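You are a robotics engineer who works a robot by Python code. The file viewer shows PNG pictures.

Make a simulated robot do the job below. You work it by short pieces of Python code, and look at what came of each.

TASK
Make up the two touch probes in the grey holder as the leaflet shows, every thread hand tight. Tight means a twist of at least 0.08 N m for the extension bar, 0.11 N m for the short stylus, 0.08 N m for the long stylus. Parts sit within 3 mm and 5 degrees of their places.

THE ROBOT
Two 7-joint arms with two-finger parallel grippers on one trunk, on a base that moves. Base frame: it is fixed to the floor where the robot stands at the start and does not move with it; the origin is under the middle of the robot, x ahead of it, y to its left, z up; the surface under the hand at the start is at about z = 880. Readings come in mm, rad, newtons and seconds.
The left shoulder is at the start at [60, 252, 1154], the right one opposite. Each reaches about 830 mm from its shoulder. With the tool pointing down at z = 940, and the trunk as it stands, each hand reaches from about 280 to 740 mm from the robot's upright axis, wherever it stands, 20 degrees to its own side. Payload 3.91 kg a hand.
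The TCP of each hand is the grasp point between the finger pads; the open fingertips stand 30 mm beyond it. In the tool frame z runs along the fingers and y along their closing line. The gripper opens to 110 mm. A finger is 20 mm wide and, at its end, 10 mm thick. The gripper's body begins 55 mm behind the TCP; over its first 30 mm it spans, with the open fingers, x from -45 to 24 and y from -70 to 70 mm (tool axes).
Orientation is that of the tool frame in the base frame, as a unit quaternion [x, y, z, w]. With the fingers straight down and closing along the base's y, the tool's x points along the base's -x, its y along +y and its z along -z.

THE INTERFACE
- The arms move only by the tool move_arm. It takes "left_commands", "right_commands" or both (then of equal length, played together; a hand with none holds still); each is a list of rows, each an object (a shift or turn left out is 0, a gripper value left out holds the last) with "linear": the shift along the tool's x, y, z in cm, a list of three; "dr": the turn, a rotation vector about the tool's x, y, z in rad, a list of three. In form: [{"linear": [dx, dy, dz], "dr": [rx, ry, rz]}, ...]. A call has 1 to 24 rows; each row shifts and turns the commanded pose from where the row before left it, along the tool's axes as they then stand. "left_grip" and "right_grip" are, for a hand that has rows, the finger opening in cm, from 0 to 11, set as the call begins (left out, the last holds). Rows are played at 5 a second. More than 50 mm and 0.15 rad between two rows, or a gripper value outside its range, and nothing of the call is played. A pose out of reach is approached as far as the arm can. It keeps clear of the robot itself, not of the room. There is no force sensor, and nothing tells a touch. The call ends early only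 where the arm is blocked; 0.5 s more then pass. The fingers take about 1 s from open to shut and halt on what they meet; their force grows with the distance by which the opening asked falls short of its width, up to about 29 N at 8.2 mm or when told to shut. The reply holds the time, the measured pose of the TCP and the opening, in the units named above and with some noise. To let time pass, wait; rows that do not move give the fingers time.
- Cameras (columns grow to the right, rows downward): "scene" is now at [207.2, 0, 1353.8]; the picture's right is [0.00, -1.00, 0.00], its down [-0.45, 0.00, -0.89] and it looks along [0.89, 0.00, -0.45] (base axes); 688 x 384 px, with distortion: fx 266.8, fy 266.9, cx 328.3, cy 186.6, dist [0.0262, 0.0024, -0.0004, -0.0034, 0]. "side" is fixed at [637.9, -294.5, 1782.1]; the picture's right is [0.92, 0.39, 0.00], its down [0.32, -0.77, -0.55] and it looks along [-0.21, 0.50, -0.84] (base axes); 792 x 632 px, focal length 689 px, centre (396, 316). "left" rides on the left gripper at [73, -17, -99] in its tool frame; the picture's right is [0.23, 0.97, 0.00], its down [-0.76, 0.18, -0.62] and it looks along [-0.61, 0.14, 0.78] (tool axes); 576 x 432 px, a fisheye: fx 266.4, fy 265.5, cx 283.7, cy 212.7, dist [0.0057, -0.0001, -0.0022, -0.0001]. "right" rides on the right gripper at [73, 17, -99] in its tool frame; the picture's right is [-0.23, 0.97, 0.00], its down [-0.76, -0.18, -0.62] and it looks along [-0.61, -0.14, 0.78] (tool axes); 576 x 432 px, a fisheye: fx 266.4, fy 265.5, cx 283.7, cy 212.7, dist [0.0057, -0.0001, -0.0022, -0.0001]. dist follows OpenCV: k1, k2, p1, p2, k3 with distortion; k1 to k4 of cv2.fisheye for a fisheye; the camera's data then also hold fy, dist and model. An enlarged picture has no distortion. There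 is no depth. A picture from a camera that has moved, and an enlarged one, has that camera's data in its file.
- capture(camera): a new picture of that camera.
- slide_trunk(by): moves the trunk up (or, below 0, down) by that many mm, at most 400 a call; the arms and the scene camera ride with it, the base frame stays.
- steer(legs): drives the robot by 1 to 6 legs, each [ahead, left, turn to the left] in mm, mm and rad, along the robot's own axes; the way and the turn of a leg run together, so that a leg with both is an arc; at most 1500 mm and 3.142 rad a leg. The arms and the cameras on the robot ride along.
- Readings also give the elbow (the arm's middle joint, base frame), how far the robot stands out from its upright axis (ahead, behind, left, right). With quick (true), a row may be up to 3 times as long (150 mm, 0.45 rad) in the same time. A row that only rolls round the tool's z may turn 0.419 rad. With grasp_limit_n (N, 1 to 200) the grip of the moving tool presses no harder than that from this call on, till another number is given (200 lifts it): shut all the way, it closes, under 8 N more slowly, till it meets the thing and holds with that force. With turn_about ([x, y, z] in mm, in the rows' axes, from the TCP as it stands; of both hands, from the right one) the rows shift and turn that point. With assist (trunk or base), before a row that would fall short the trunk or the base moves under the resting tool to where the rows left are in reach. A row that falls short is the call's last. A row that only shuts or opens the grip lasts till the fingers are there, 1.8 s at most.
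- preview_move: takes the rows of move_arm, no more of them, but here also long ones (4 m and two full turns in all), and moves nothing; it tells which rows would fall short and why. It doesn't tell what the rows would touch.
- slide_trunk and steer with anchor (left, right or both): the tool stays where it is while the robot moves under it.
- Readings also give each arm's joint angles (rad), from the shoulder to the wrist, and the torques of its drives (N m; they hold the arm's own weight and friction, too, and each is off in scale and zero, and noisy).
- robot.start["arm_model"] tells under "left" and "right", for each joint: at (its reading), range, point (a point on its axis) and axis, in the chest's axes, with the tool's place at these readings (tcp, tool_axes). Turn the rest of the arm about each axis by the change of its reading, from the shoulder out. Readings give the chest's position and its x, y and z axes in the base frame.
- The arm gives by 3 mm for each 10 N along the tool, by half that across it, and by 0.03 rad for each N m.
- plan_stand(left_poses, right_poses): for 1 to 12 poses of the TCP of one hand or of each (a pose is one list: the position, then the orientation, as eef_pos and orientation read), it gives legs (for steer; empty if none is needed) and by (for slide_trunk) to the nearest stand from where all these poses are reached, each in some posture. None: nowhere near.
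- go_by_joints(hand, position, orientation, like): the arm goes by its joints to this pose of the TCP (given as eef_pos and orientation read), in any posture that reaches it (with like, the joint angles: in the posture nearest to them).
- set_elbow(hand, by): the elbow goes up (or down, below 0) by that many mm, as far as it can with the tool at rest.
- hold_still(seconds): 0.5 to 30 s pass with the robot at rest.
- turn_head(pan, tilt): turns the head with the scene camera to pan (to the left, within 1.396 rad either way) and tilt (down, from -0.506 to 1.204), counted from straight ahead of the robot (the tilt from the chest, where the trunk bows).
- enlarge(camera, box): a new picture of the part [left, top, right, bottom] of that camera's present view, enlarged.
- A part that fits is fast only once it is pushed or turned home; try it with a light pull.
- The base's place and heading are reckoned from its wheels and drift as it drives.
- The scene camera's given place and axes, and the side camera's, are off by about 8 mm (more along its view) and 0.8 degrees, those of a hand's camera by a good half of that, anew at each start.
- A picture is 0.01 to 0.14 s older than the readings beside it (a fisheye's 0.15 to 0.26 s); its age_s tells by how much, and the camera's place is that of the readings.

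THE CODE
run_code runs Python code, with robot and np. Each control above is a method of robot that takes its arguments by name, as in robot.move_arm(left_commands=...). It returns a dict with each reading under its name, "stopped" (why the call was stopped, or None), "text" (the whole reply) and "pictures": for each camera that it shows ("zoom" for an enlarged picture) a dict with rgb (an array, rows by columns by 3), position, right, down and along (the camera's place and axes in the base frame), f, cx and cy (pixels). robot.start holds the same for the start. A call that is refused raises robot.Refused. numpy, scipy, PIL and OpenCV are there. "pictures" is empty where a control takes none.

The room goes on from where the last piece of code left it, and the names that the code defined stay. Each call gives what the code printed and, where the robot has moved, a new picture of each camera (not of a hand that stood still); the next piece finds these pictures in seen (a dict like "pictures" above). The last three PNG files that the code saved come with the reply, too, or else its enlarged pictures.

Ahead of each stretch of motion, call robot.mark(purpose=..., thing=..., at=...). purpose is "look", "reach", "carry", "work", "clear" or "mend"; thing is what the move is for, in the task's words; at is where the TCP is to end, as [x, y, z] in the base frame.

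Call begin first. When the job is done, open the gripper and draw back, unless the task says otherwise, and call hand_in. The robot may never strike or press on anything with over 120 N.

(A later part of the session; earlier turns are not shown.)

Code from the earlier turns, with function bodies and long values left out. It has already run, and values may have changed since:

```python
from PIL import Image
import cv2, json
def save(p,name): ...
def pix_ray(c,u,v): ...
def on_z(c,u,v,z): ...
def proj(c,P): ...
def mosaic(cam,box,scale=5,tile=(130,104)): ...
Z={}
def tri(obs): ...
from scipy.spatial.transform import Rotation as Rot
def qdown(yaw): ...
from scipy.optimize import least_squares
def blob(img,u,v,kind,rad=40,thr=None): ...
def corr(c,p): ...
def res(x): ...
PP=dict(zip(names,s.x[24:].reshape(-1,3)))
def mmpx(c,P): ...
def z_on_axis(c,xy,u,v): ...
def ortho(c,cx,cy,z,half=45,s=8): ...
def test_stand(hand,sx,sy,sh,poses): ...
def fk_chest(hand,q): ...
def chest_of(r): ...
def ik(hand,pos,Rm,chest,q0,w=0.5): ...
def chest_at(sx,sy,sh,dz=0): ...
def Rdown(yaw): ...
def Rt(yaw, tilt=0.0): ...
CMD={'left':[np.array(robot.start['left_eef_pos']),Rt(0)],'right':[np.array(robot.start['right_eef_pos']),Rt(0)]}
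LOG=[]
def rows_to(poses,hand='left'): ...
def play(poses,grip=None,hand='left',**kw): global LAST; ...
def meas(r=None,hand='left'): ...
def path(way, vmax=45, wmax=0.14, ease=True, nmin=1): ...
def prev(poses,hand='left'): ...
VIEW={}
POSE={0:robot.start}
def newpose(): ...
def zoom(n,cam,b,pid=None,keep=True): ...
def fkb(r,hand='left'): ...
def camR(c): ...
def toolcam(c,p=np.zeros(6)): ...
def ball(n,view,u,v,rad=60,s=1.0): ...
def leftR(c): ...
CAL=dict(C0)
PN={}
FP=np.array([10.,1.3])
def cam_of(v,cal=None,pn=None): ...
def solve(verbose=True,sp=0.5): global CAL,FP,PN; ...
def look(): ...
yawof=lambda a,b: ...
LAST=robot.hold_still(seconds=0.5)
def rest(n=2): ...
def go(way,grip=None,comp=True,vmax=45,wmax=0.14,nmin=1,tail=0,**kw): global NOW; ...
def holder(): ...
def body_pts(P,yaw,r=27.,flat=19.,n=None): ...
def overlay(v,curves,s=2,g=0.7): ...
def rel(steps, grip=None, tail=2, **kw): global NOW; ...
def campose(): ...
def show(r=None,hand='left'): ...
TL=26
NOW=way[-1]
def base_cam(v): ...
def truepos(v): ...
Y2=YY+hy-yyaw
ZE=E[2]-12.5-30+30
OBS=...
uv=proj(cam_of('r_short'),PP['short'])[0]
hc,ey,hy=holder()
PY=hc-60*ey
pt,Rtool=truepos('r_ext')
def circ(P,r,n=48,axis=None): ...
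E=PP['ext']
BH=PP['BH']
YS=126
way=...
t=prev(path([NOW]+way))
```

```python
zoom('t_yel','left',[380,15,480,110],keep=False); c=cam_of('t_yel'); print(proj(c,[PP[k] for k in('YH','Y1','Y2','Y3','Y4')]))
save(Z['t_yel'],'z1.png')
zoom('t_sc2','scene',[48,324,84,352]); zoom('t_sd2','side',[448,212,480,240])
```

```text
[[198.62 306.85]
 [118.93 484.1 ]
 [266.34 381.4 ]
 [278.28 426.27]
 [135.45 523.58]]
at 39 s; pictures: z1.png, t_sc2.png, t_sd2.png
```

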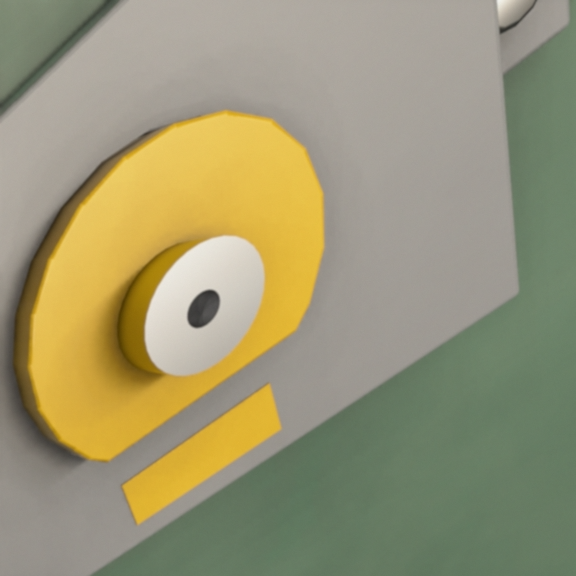

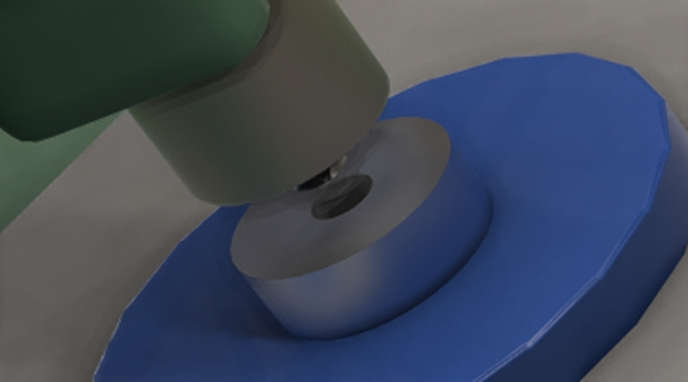

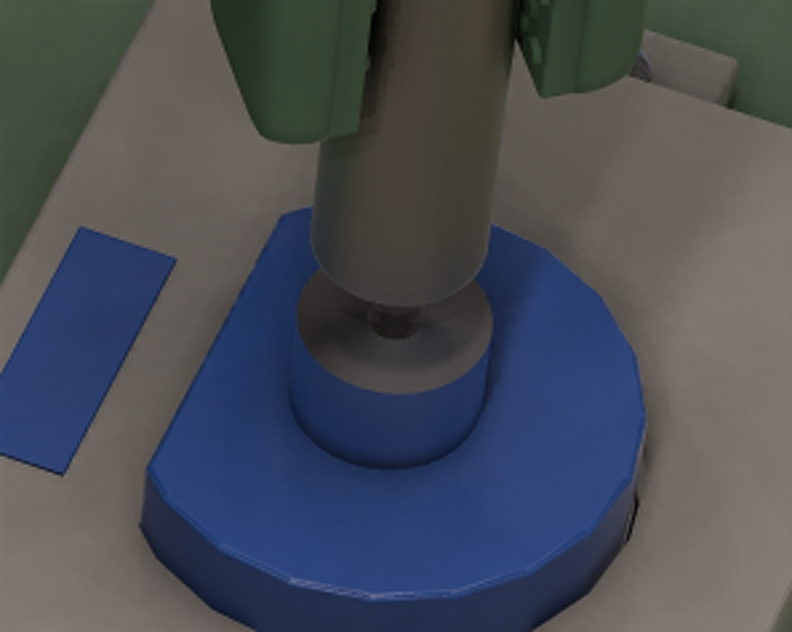

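```python
OBS+=[['YH','t_yel',203.5,308.5,1],['Y1','t_yel',121,486,1],['Y2','t_yel',270,383,1],['Y3','t_yel',282,428,1],['Y4','t_yel',137,526,1],['h1','t_yel',519,293,1.5],
['L3','t_ext',383,266,1],['L4','t_ext',405,295,1],['BH','t_scene',343,175.5,1],['L1','t_scene',220,326,1],['L2','t_scene',252,292,1],['L3','t_scene',340,299.5,1],['L4','t_scene',310,333.5,1],
['et','t_side',399,96,1],['et','t_ext',259,494.5,1]]
solve(False,sp=0.7); pt,Rtool=truepos('t_ext'); print('true-cmd',pt-CMD['left'][0],'top',PP['et'],'in hand',Rtool.T@(PP['et']-pt),'BH',PP['BH'])
from scipy.ndimage import map_coordinates, gaussian_filter
def edge_fit(items,x0,model,rng=5,iters=3,prior=None):
    # items: (view, curve index, mask fn); model(x)-> list of 3D curves (closed or open, dense)
    x=np.array(x0,float)
    for it in range(iters):
        data=[]
        for v,ci,sel in items:
            c=cam_of(v); uv=proj(c,model(x)[ci]); t=np.gradient(uv,axis=0); t/=np.linalg.norm(t,axis=1)[:,None]; n=np.stack([-t[:,1],t[:,0]],1)
            idx=np.nonzero(sel(uv))[0]; img=gaussian_filter(Z[v]['rgb'].astype(float),(1,1,0)); s=np.arange(-rng,rng+.01,.25)
            P=uv[idx,None,:]+s[None,:,None]*n[idx,None,:]
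            g=sum(np.gradient(map_coordinates(img[...,k],[P[...,1],P[...,0]],order=3,mode='nearest'),axis=1)**2 for k in range(3))
            j=g.argmax(1); ok=(j>0)&(j<len(s)-1); data.append((c,ci,idx[ok],P[np.arange(len(idx)),j][ok],n[idx][ok]))
        def f(y):
            M=model(y); out=[((proj(c,M[ci][idx])-p)*n).sum(1) for c,ci,idx,p,n in data]
            if prior is not None: out.append(prior(y))
            return np.concatenate(out)
        s_=least_squares(f,x,loss='cauchy',f_scale=0.8); x=s_.x
    return x,float(np.median(np.abs(s_.fun))),[len(d[2]) for d in data]
def near_arc(v,P,half=75):
    # points of a level circle about P that face the camera
    d=cam_of(v)['position']-P; a0=np.arctan2(d[1],d[0]); a=np.linspace(0,2*np.pi,96,endpoint=False)
    m=np.abs((a-a0+np.pi)%(2*np.pi)-np.pi)<np.radians(half); return lambda uv:m
b0=PP['et']-[0,0,72.3]
x,e,n=edge_fit([(v,0,near_arc(v,b0,80)) for v in('t_side','t_scene','t_ext')],[*b0,8.7],lambda x:[circ(x[:3],x[3],96)]); print('bottom',x,e,n); bot=x
x,e,n=edge_fit([(v,0,near_arc(v,PP['BH'],85)) for v in('t_side','t_scene','t_ext')],[*PP['BH'],10],lambda x:[circ(x[:3],x[3],96)]); print('boss',x,e,n); boss=x
cur=[(circ(bot[:3],bot[3]),(255,0,0)),(circ(boss[:3],boss[3]),(0,255,0)),(circ(bot[:3]-[0,0,8],2.5),(255,255,0))]
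Image.fromarray(overlay('t_sc2',cur,g=.55)).save('o.png'); Image.fromarray(overlay('t_sd2',cur,g=.55)[300:900,450:1100]).save('o2.png');Image.fromarray(overlay('t_ext',cur,3,g=.55)[550:1000,550:1050]).save('o3.png')
```

```text
true-cmd [-0.44  0.03  0.55] top [ 450.87  429.83 1005.01] in hand [-1.31  0.29 -9.66] BH [451.93 429.49 923.2 ]
bottom [451.96 428.78 936.43   9.19] 0.6598308361681914 [39, 41, 42]
boss [451.96 429.7  923.08   9.99] 0.450815430559831 [45, 45, 46]
at 39 s; pictures: o.png, o2.png, o3.png
```

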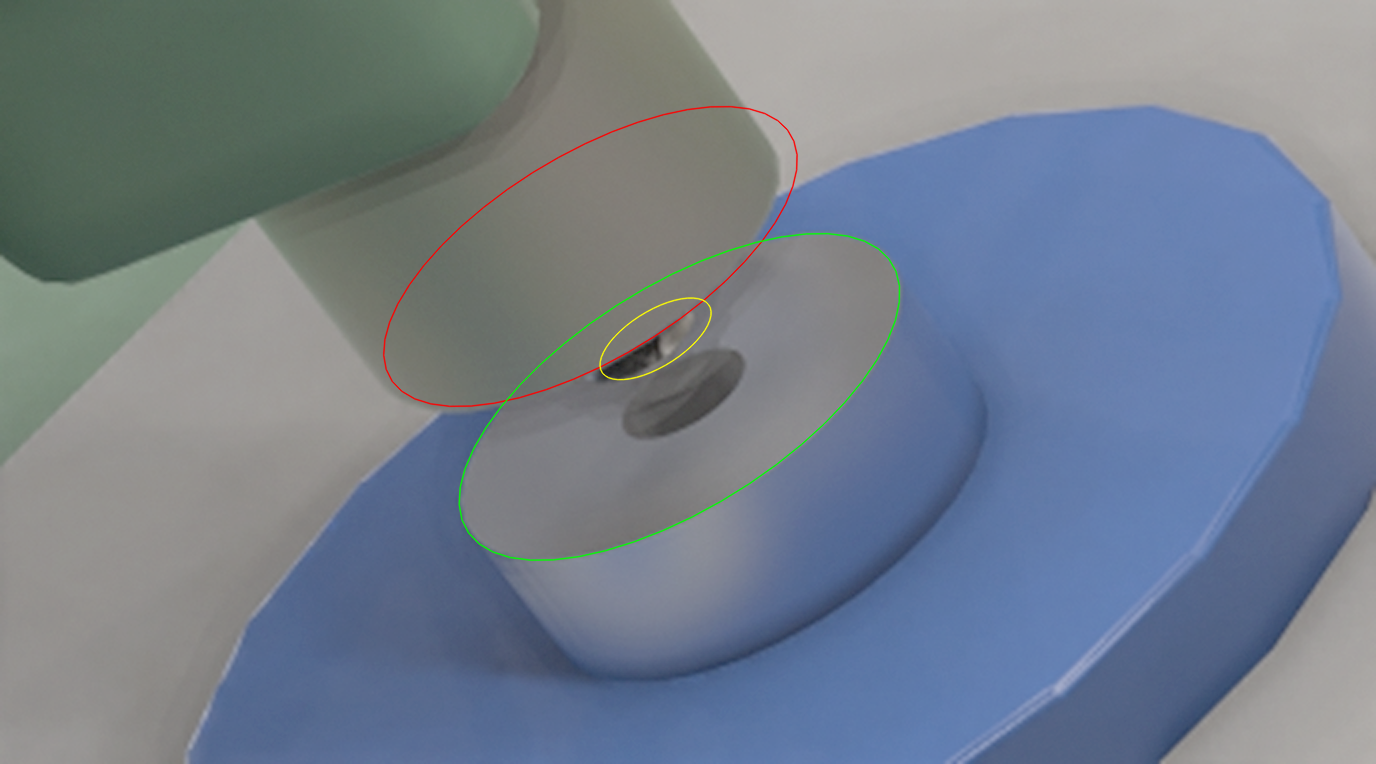

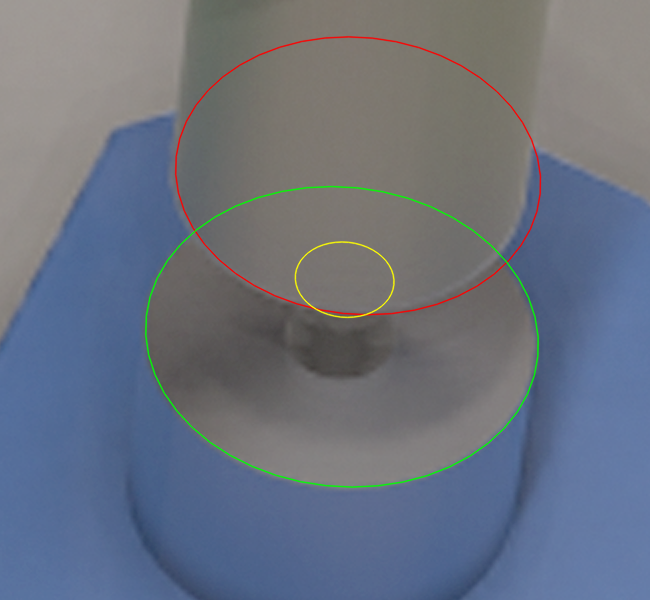

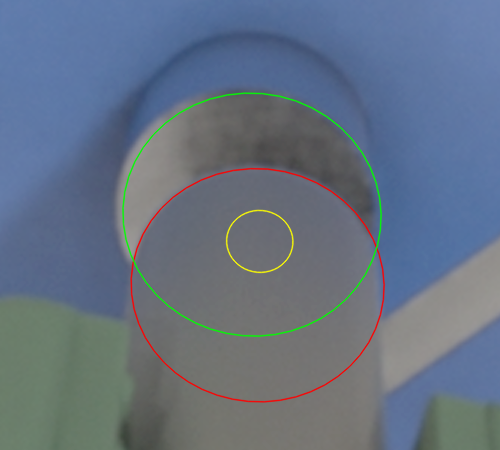

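```python
def sil(v,P,r,h0,h1,side,ax=(0,0,1),n=24):
    ax=np.array(ax,float); ax/=np.linalg.norm(ax); d=cam_of(v)['position']-P; d=d-ax*(d@ax); L=np.linalg.norm(d); d/=L; t=np.cross(ax,d)
    o=r*(d*r/L+side*t*np.sqrt(1-(r/L)**2)); return P+o+np.linspace(h0,h1,n)[:,None]*ax
ALL=lambda uv:np.ones(len(uv),bool)
def fit_cyl(views,P0,r,spans,rim=70,rng=4,tilt=False,rimviews=None,iters=3):
    # spans[v]=((h0,h1) for side -1,(h0,h1) for side +1), heights above the rim
    keys=[(v,s,spans[v][k]) for v in views for k,s in enumerate((-1,1)) if spans[v][k]]
    cc={v:cam_of(v) for v in views}
    def model(x):
        ax=(x[4],x[5],1) if tilt else (0,0,1)
        return [circ(x[:3],x[3],96)]+[sil(v,x[:3],x[3],*h,s,ax) for v,s,h in keys]
    items=[(v,0,near_arc(v,np.array(P0),rim)) for v in (rimviews or views)]+[(v,i+1,ALL) for i,(v,s,h) in enumerate(keys)]
    x,e,n=edge_fit(items,[*P0,r]+([0,0] if tilt else []),model,rng,iters,prior=lambda y:np.array([(y[3]-r)/0.02]))
    return x,e,model(x)
sp={'t_side':((1,14),(1,25)),'t_scene':((1,14),(1,25)),'t_ext':((1,12),(1,12))}
for views in(['t_side','t_scene'],['t_side','t_scene','t_ext']):
    bot,e,M=fit_cyl(views,[451.4,429.2,935.5],9,sp); print('bar',bot,e)
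    boss,e,M2=fit_cyl(views,PP['BH'],10,{v:((-11,-2),(-11,-2)) for v in views},rim=88); print('boss',boss,e,'diff',bot[:3]-boss[:3])
    if len(views)==2: cur=[(m,(255,0,0)) for m in M]+[(m,(0,255,0)) for m in M2]+[(circ(bot[:3]-[0,0,8],2.5),(255,255,0))]
a=overlay('t_sc2',[cur[i] for i in(0,3,4,5,8,9,10)],g=.55)[:750,200:1050]; b=overlay('t_sd2',[cur[i] for i in(0,1,2,5,6,7,10)],g=.55)[200:950,500:1100]; Image.fromarray(np.hstack([a,b])).save('o.png')
```

```text
bar [451.32 428.89 935.88   8.89] 0.27418417134725953
boss [451.92 429.31 923.36   9.9 ] 0.26630972525167035 diff [-0.6  -0.42 12.52]
bar [451.4  429.09 935.69   8.93] 0.7701815255628368
boss [451.97 429.56 923.11   9.9 ] 0.557876366925693 diff [-0.57 -0.46 12.58]
at 39 s; pictures: o.png
```

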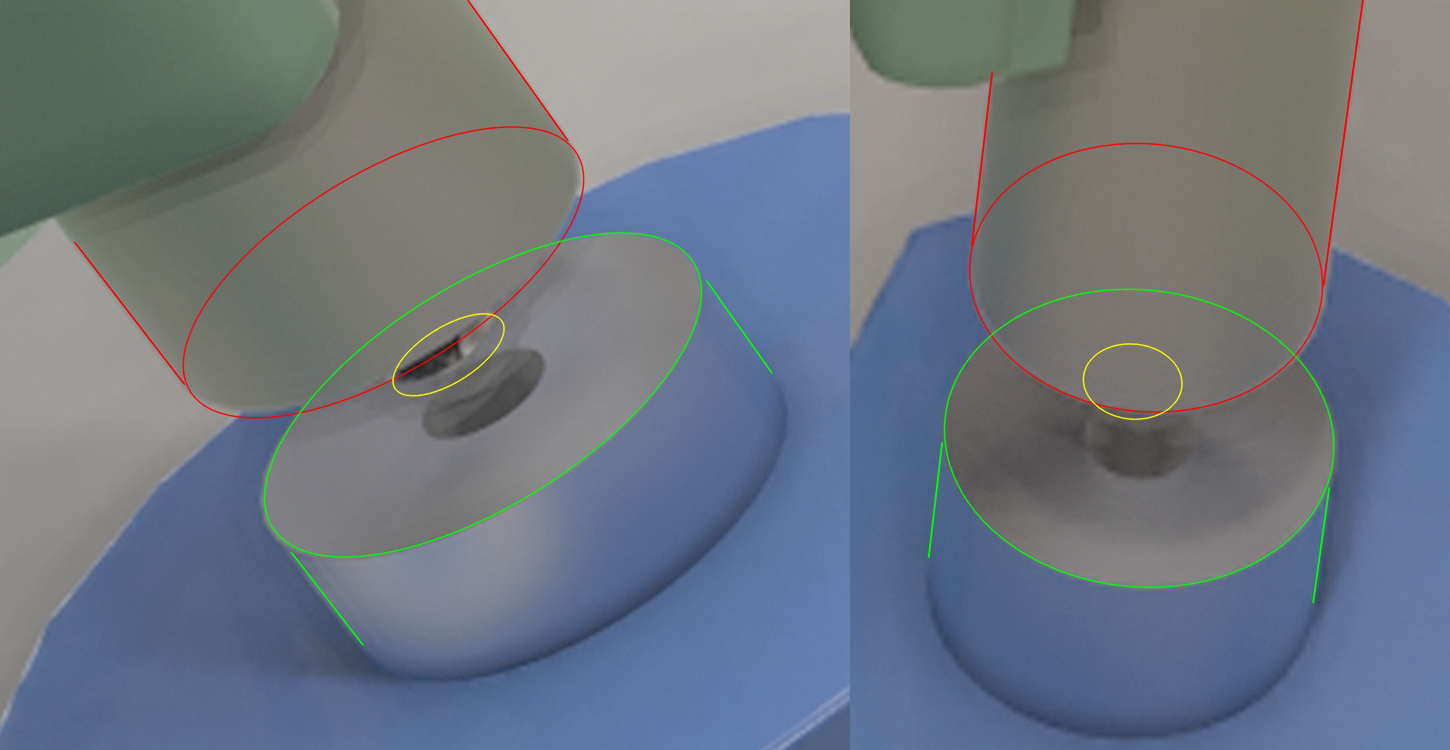

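```python
BOSS0=fit_cyl(['t_side','t_scene'],PP['BH'],9.9,{v:((-11,-2),(-11,-2)) for v in('t_side','t_scene')},rim=88)[0][:3]
def anchor_scene(v,feats):
    # the head rides on the trunk: shift its view so that fixed features match
    pass
def tpl_align(v,ref,pts,half=22):
    # pose noise of view v from fixed landmarks, matched by template against the solved view ref
    cr=cam_of(ref); out=[]
    for n in pts:
        P=PP[n]; a=proj(cr,P)[0]; b=proj(cam_of(v),P)[0]
        T=cv2.getRectSubPix(Z[ref]['rgb'],(2*half+1,2*half+1),tuple(map(float,a))); S=cv2.getRectSubPix(Z[v]['rgb'],(2*half+31,2*half+31),tuple(map(float,b)))
        m=cv2.matchTemplate(S,T,cv2.TM_CCOEFF_NORMED); m=cv2.resize(m,None,fx=8,fy=8,interpolation=cv2.INTER_CUBIC); _,sc_,_,l=cv2.minMaxLoc(m)
        if sc_>0.85: out.append((P,b+(np.array(l)+.5)/8-.5-15))
    key=VIEW[v]
    def f(e): 
        c=cam_of(v,pn={key:np.r_[e,0,0,0]}); return np.r_[np.concatenate([proj(c,P)[0]-uv for P,uv in out]),e/1.0]
    s=least_squares(f,np.zeros(3)); PN[key]=np.r_[s.x,0,0,0]; return len(out),s.x
def pair(tag,bs=[430,180,505,250],bc=[15,300,115,384]):
    look(); zoom(tag+'_side','side',bs,keep=False); zoom(tag+'_scene','scene',bc,keep=False); tpl_align(tag+'_scene','t_scene',['L1','L2','L3','L4']); return [tag+'_side',tag+'_scene']
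rel([(.5,.55,-1.2),(.5,.65,-2.5),(.5,.65,-3.6)]); show()
V=pair('u'); bot,e,M=fit_cyl(V,BOSS0+[0,0,9],8.9,dict(zip(V,[((1,14),(1,25))]*2))); print(bot[:3]-BOSS0,e,PN[VIEW['u_scene']])
Image.fromarray(np.hstack([overlay(V[0],[(m,(255,0,0)) for m in M[:3]])[450:1150,400:1100],overlay(V[1],[(M[i],(255,0,0)) for i in(0,3,4)])[:700,350:1050]])).save('o.png')
```

```text
t 40.4 pos [452.2 429.5 993. ] err [-0.62 -0.06  1.8 ] camerr [-0.67 -0.65  0.97] rot mrad [-0.96  0.25 -0.83] gap 16.8 
  q [2.072, 1.306, -1.55, 1.859, 1.607, -1.642, 2.752] tau [11.47, -1.34, 7.19, 0.02, 0.13, 0.13, -0.14]
[ 0.16 -0.02  9.53] 0.22905541394029458 [-0.05 -0.06 -0.07  0.    0.    0.  ]
at 40 s; pictures: scene, left, side, o.png
```

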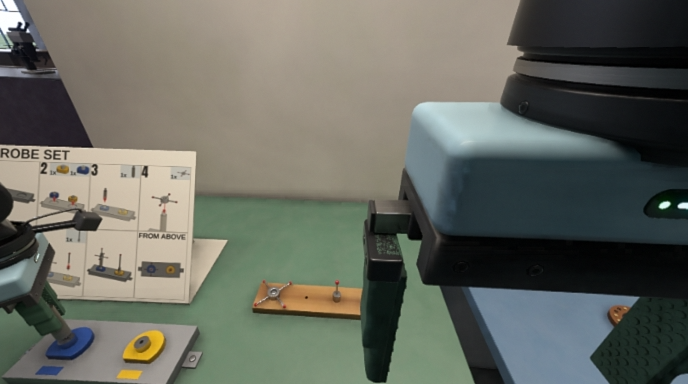

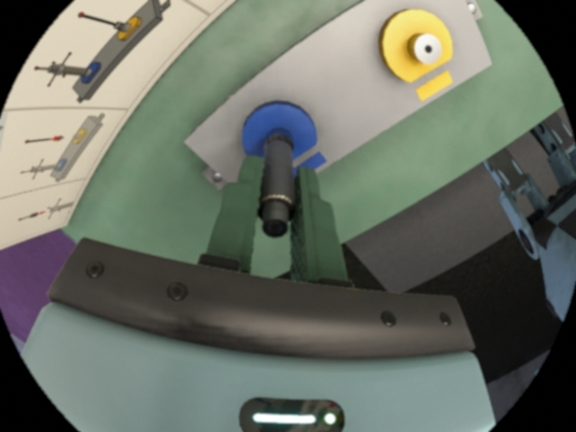

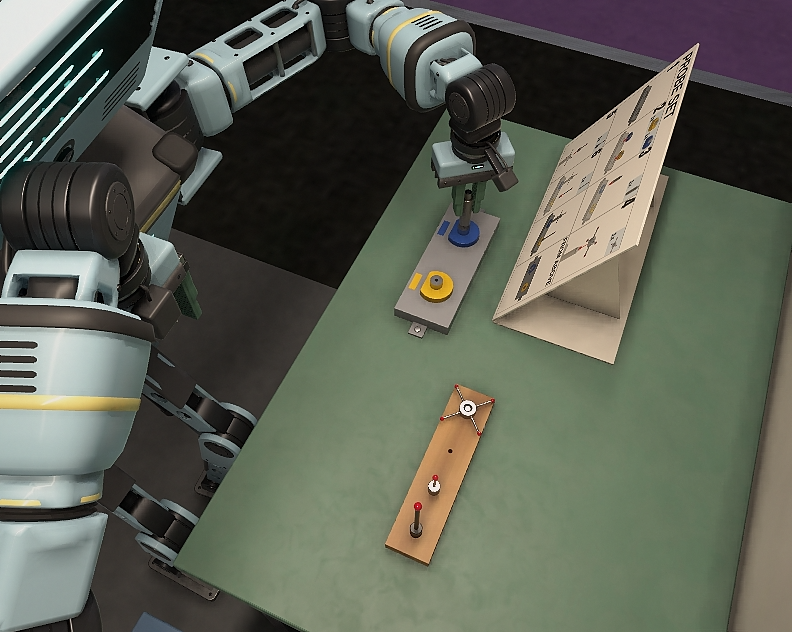

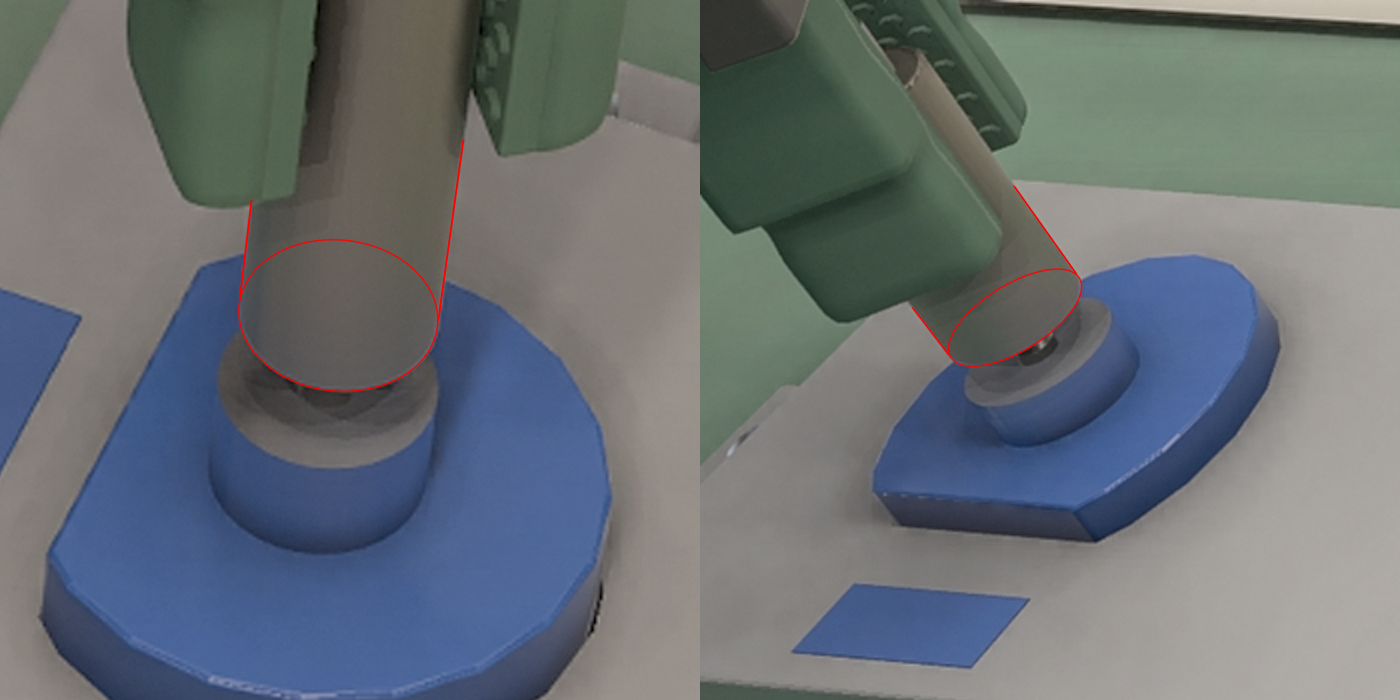

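```python
robot.mark(purpose='work',thing='extension bar',at=[452,429.5,984])
def barfit(tag,h,img=True):
    V=pair(tag); bot,e,M=fit_cyl(V,BOSS0+[0,0,h],8.9,dict(zip(V,[((1,14),(1,25))]*2))); print('bar',bot[:3]-BOSS0,round(e,2))
    if img: Image.fromarray(np.hstack([overlay(V[0],[(m,(255,0,0)) for m in M[:3]])[450:1150,400:1100],overlay(V[1],[(M[i],(255,0,0)) for i in(0,3,4)])[:700,350:1050]])).save('o.png')
    return bot
rel([(-.1,0,-1.5),(-.15,0,-3),(-.15,0,-4.2),(-.15,0,-5)]); show(); barfit('v',5.2)
```

```text
t 41.7 pos [452.5 429.8 987.7] err [-0.17  0.24  1.5 ] camerr [-1.69 -1.22  1.58] rot mrad [-0.73  1.98 -0.94] gap 16.8 
  q [2.061, 1.306, -1.553, 1.861, 1.602, -1.63, 2.752] tau [11.73, -0.27, 7.34, -0.34, 0.08, 0.05, -0.2]
bar [ 0.25 -0.28  4.84] 0.25
at 42 s; pictures: scene, left, side, o.png
```

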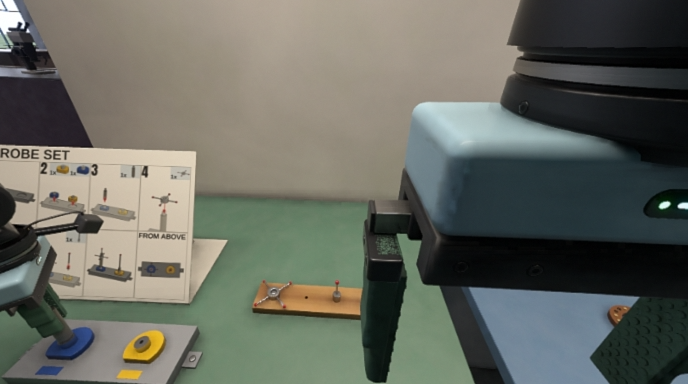

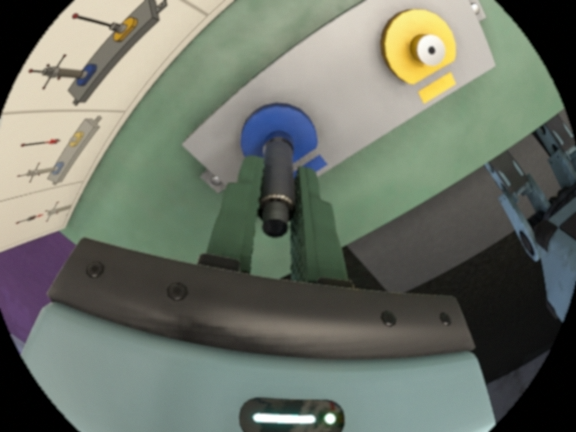

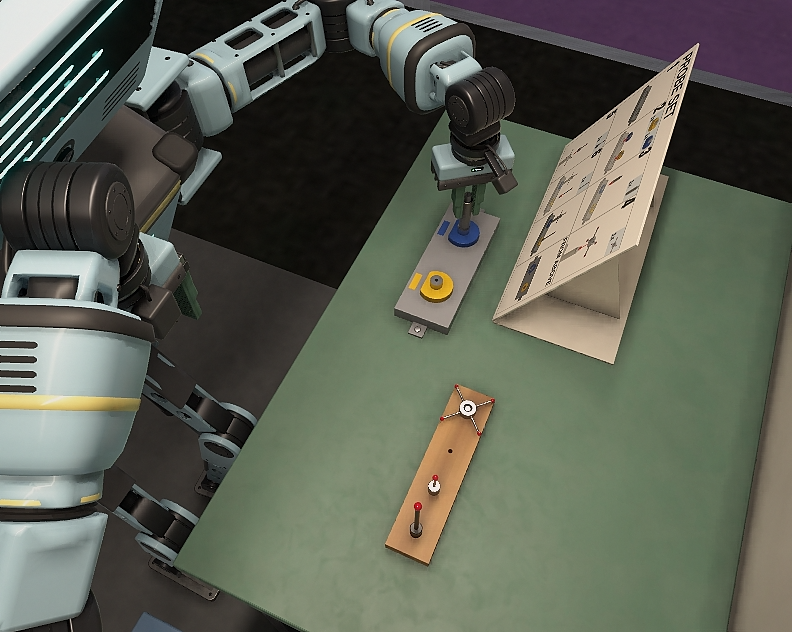

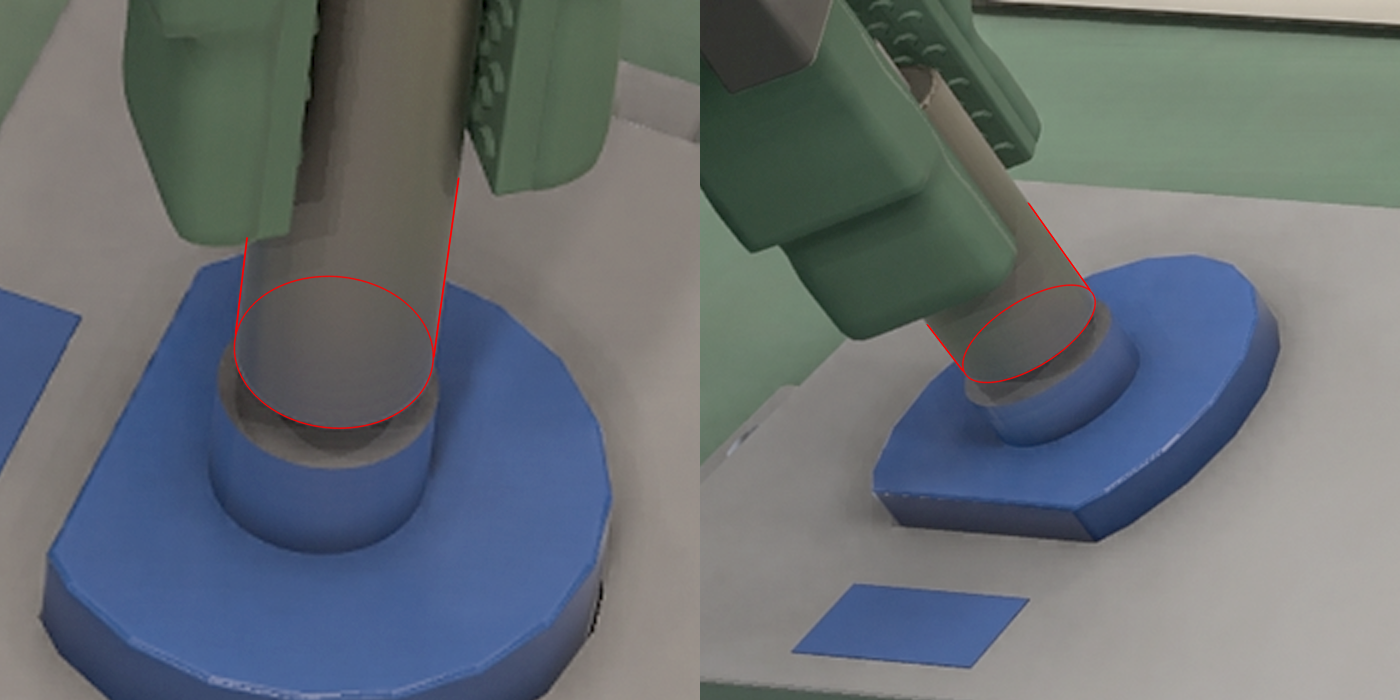

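```python
rel([(-.1,.1,-1.2),(-.15,.2,-2.2),(-.15,.2,-3)]); show(); barfit('w',3.2)
```

```text
t 42.8 pos [452.8 428.8 985.5] err [ 0.28 -0.96  2.3 ] camerr [ 0.49 -0.2   3.45] rot mrad [-0.05 -0.77 -0.  ] gap 16.8 
  q [2.058, 1.307, -1.553, 1.859, 1.6, -1.627, 2.751] tau [9.74, -0.84, 5.87, -0.02, 0.14, 0.29, -0.17]
bar [ 0.2  -0.05  3.87] 0.24
at 43 s; pictures: scene, side, o.png
```

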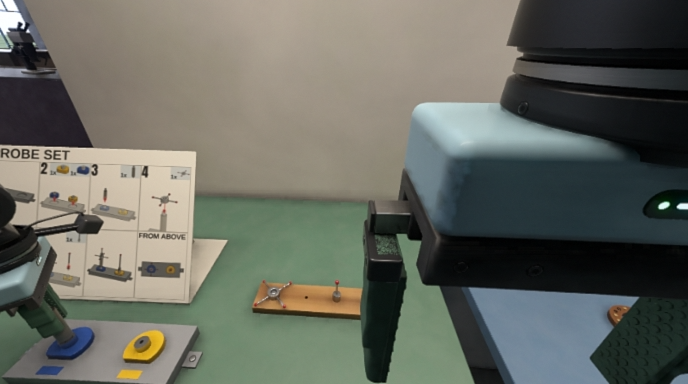

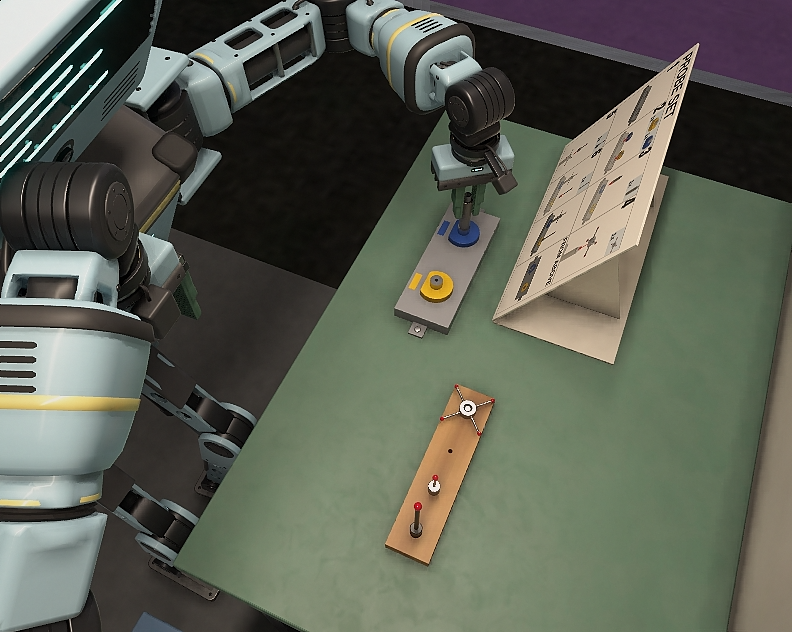

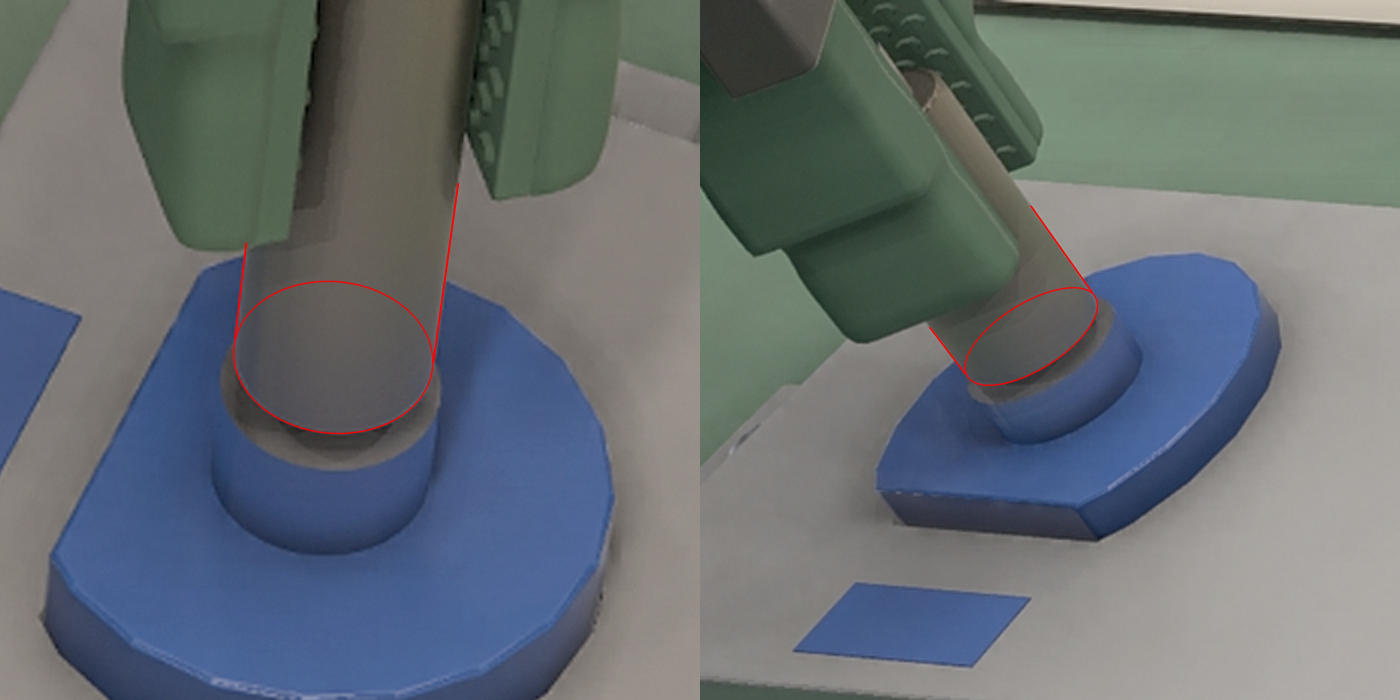

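```python
def roll(deg,step=23.5,tail=0,ease=True,**kw):
    n=int(np.ceil(abs(deg)/step+(1 if ease else 0))); w=np.ones(n)
    if ease and n>2: w[0]=w[-1]=.5
    return rel([(0,0,0,a) for a in np.cumsum(w)/w.sum()*deg],tail=tail,**kw)
roll(-318,tail=1); show(); print(LAST['text'].split('\n')[13]); barfit('x',3.0)
```

```text
t 46.2 pos [452.  428.8 985.5] err [-0.52 -0.96  2.3 ] camerr [-0.22 -0.28  2.57] rot mrad [-0.83 -4.46  1.06] gap 16.8 
  q [1.998, 1.307, -1.497, 1.861, 1.585, -1.63, -2.796] tau [9.92, 0.1, 5.98, -0.05, 0.3, 0.12, -0.16]
left joints allow a turn about the tool's z of: [0.175, -5.76]
bar [0.15 0.03 3.18] 0.25
at 46 s; pictures: scene, left, side, o.png
```

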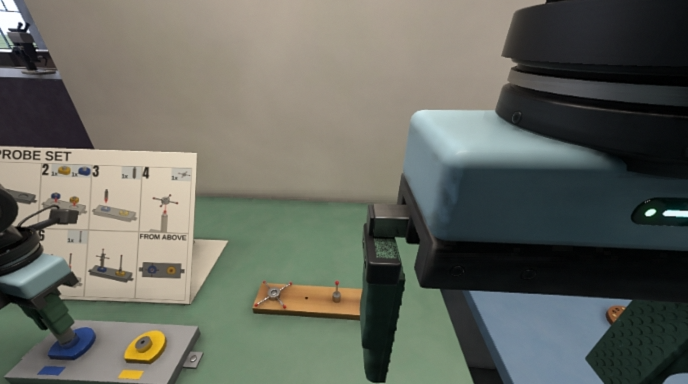

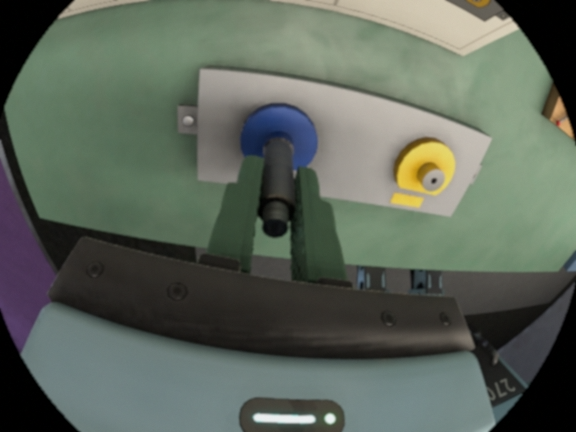

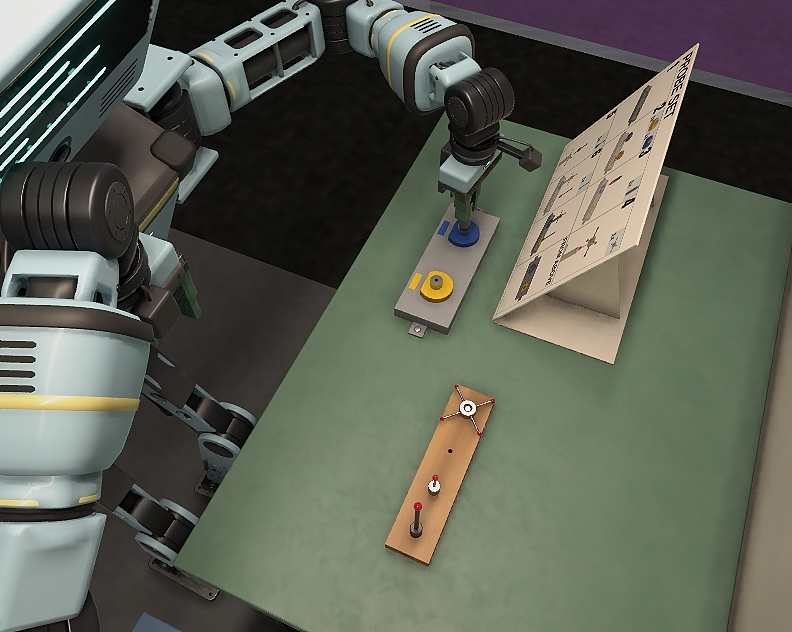

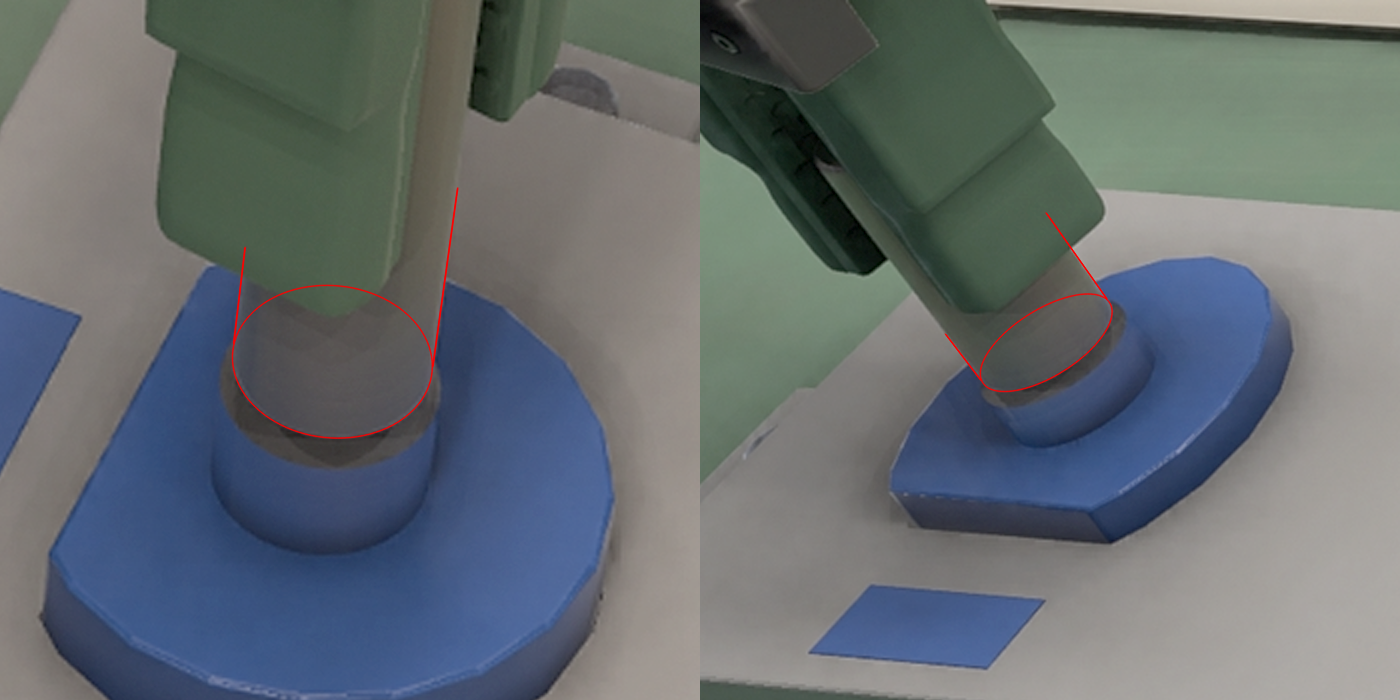

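```python
zoom('x_yel','left',[380,115,500,230]); zoom('x_hold','left',[170,55,300,195])
def stroke(deg=318,openw=26,force=12,push=1.5,adv=0.7,tail=1):
    global NOW
    n=int(np.ceil(deg/23.5+1)); w=np.ones(n); w[0]=w[-1]=.5; A=np.cumsum(w)/w.sum()*deg
    rel([(0,0,0),(0,0,push-adv)]+[(0,0,push-adv,a) for a in A],grip=openw,tail=0)
    rel([(0,0,0),(0,0,-push)]+[(0,0,-push,-a) for a in A],grip=0,tail=tail,grasp_limit_n=force)
for k,h in (('y',2.5),('z',1.8)):
    stroke(); show(); barfit(k,h)
```

```text
t 54.7 pos [452.5 428.9 984.2] err [-0.02 -0.86  1.7 ] camerr [-0.75  0.2   2.04] rot mrad [-1.16 -2.14  0.92] gap 17.2 
  q [2.049, 1.307, -1.553, 1.861, 1.595, -1.62, -2.796] tau [9.9, -0.38, 6.7, 0.29, 0.16, 0.22, -0.22]
bar [0.13 0.09 2.52] 0.23
t 63.3 pos [452.9 428.8 983.1] err [ 0.38 -0.96  1.3 ] camerr [-0.52 -0.66  2.11] rot mrad [ 2.9  -2.46  1.73] gap 17.5 
  q [2.061, 1.306, -1.567, 1.861, 1.595, -1.618, -2.794] tau [9.53, -0.86, 6.5, -0.19, 0.29, 0.16, -0.24]
bar [0.18 0.07 1.8 ] 0.26
at 63 s; pictures: scene, side, x_yel.png, x_hold.png, o.png
```

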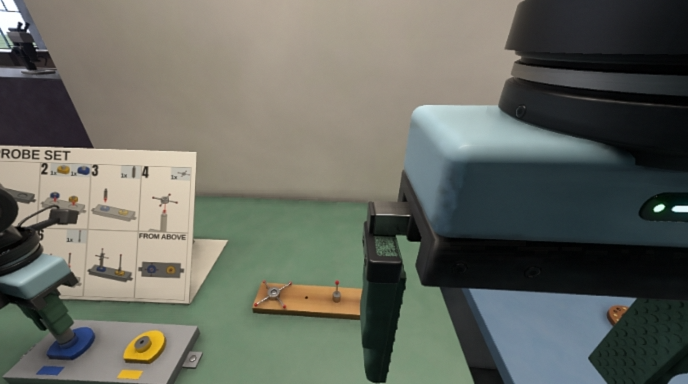

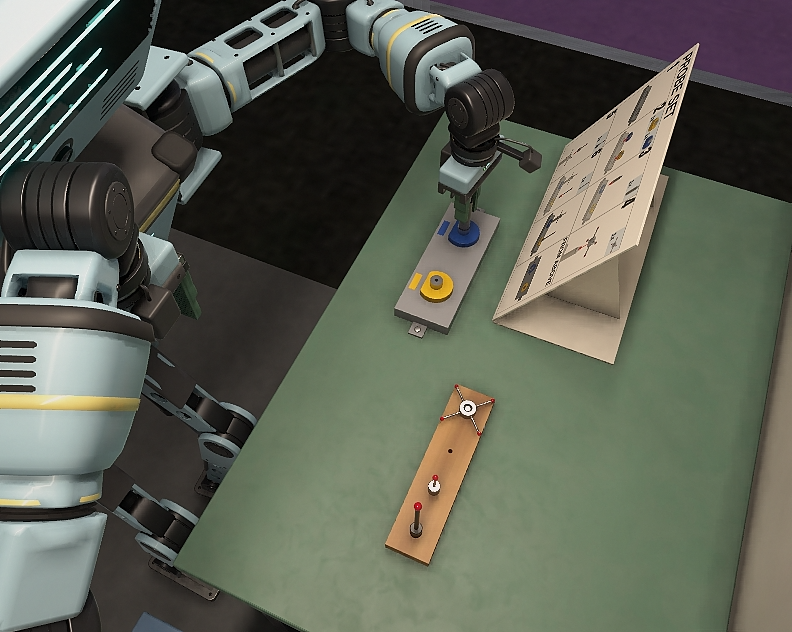

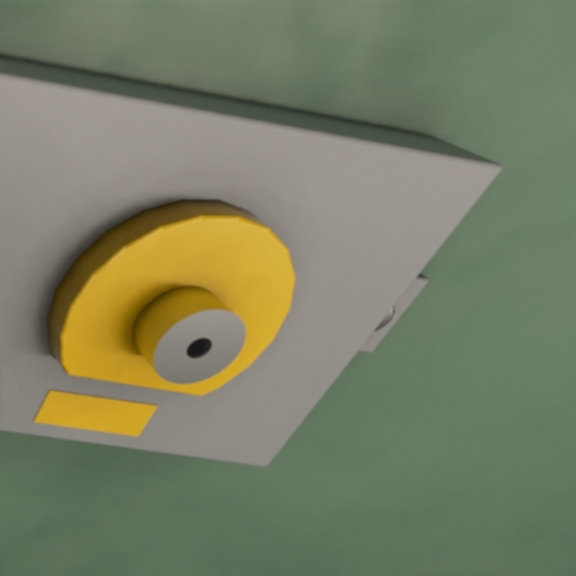

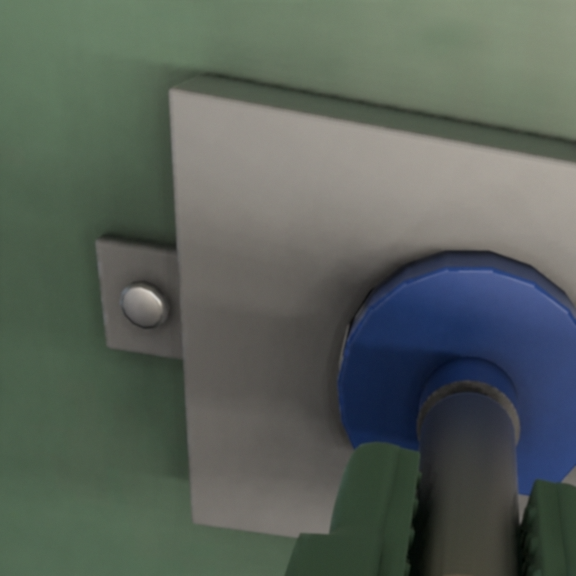

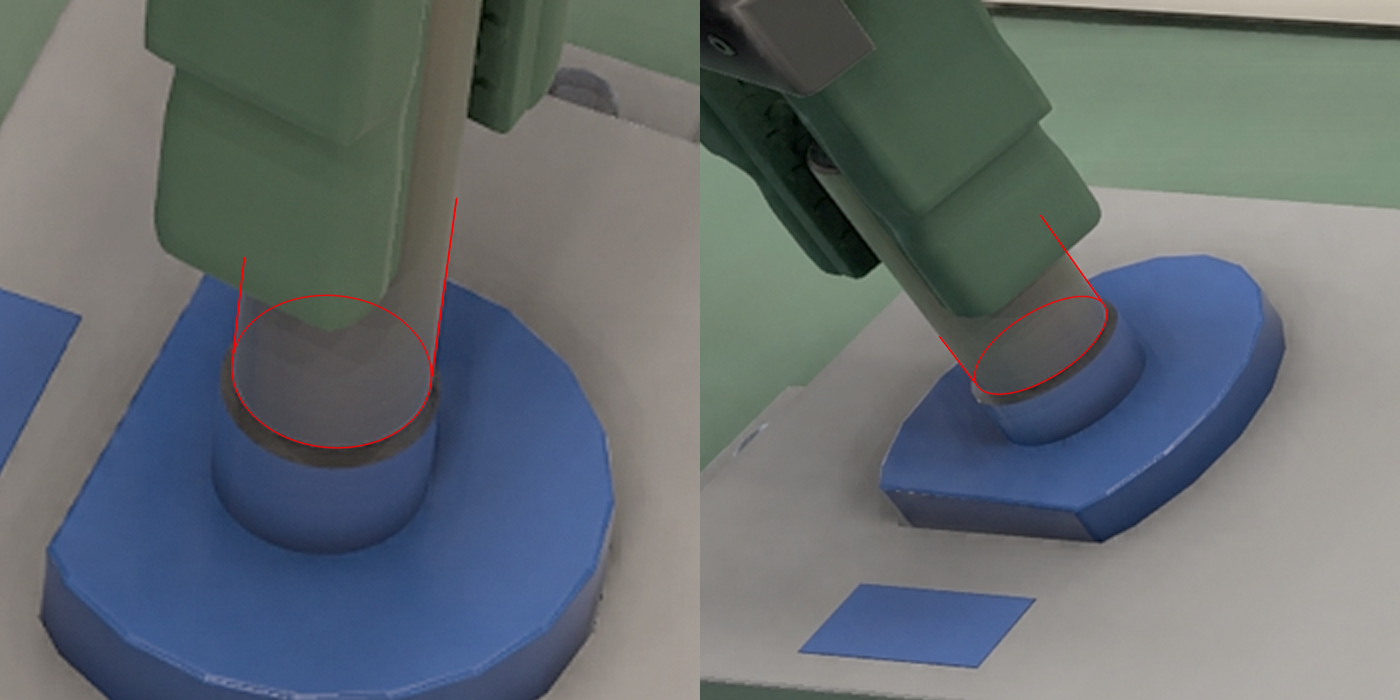

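```python
stroke(); show(); barfit('aa',1.1)
print([ (l[0]['t'],l[0]['left_joint torques'][6]) for l in LOG])
```

```text
t 71.9 pos [452.2 428.6 982.7] err [-0.32 -1.16  1.6 ] camerr [-0.4   0.31  2.85] rot mrad [ 2.86 -4.7  -0.61] gap 17.3 
  q [2.009, 1.306, -1.531, 1.859, 1.581, -1.613, -2.8] tau [9.94, -0.22, 6.2, 0.29, 0.33, 0.21, -0.27]
bar [0.34 0.29 0.98] 0.27
[(3.1, -0.14), (6.3, -0.17), (8.0, -0.22), (9.5, -0.21), (10.4, -0.2), (14.5, -0.16), (15.8, -0.18), (17.1, -0.18), (18.9, -0.14), (19.7, -0.16), (20.2, -0.18), (23.6, -0.13), (24.9, -0.17), (25.9, -0.19), (28.7, -0.23), (30.1, -0.15), (31.0, -0.13), (31.7, -0.24), (34.6, -0.21), (35.6, -0.19), (36.6, -0.2), (39.3, -0.22), (40.4, -0.14), (41.7, -0.2), (42.8, -0.17), (46.2, -0.16), (50.3, -0.24), (54.7, -0.22), (58.7, -0.19), (63.3, -0.24), (67.3, -0.18), (71.9, -0.27)]
at 72 s; pictures: scene, side, o.png
```

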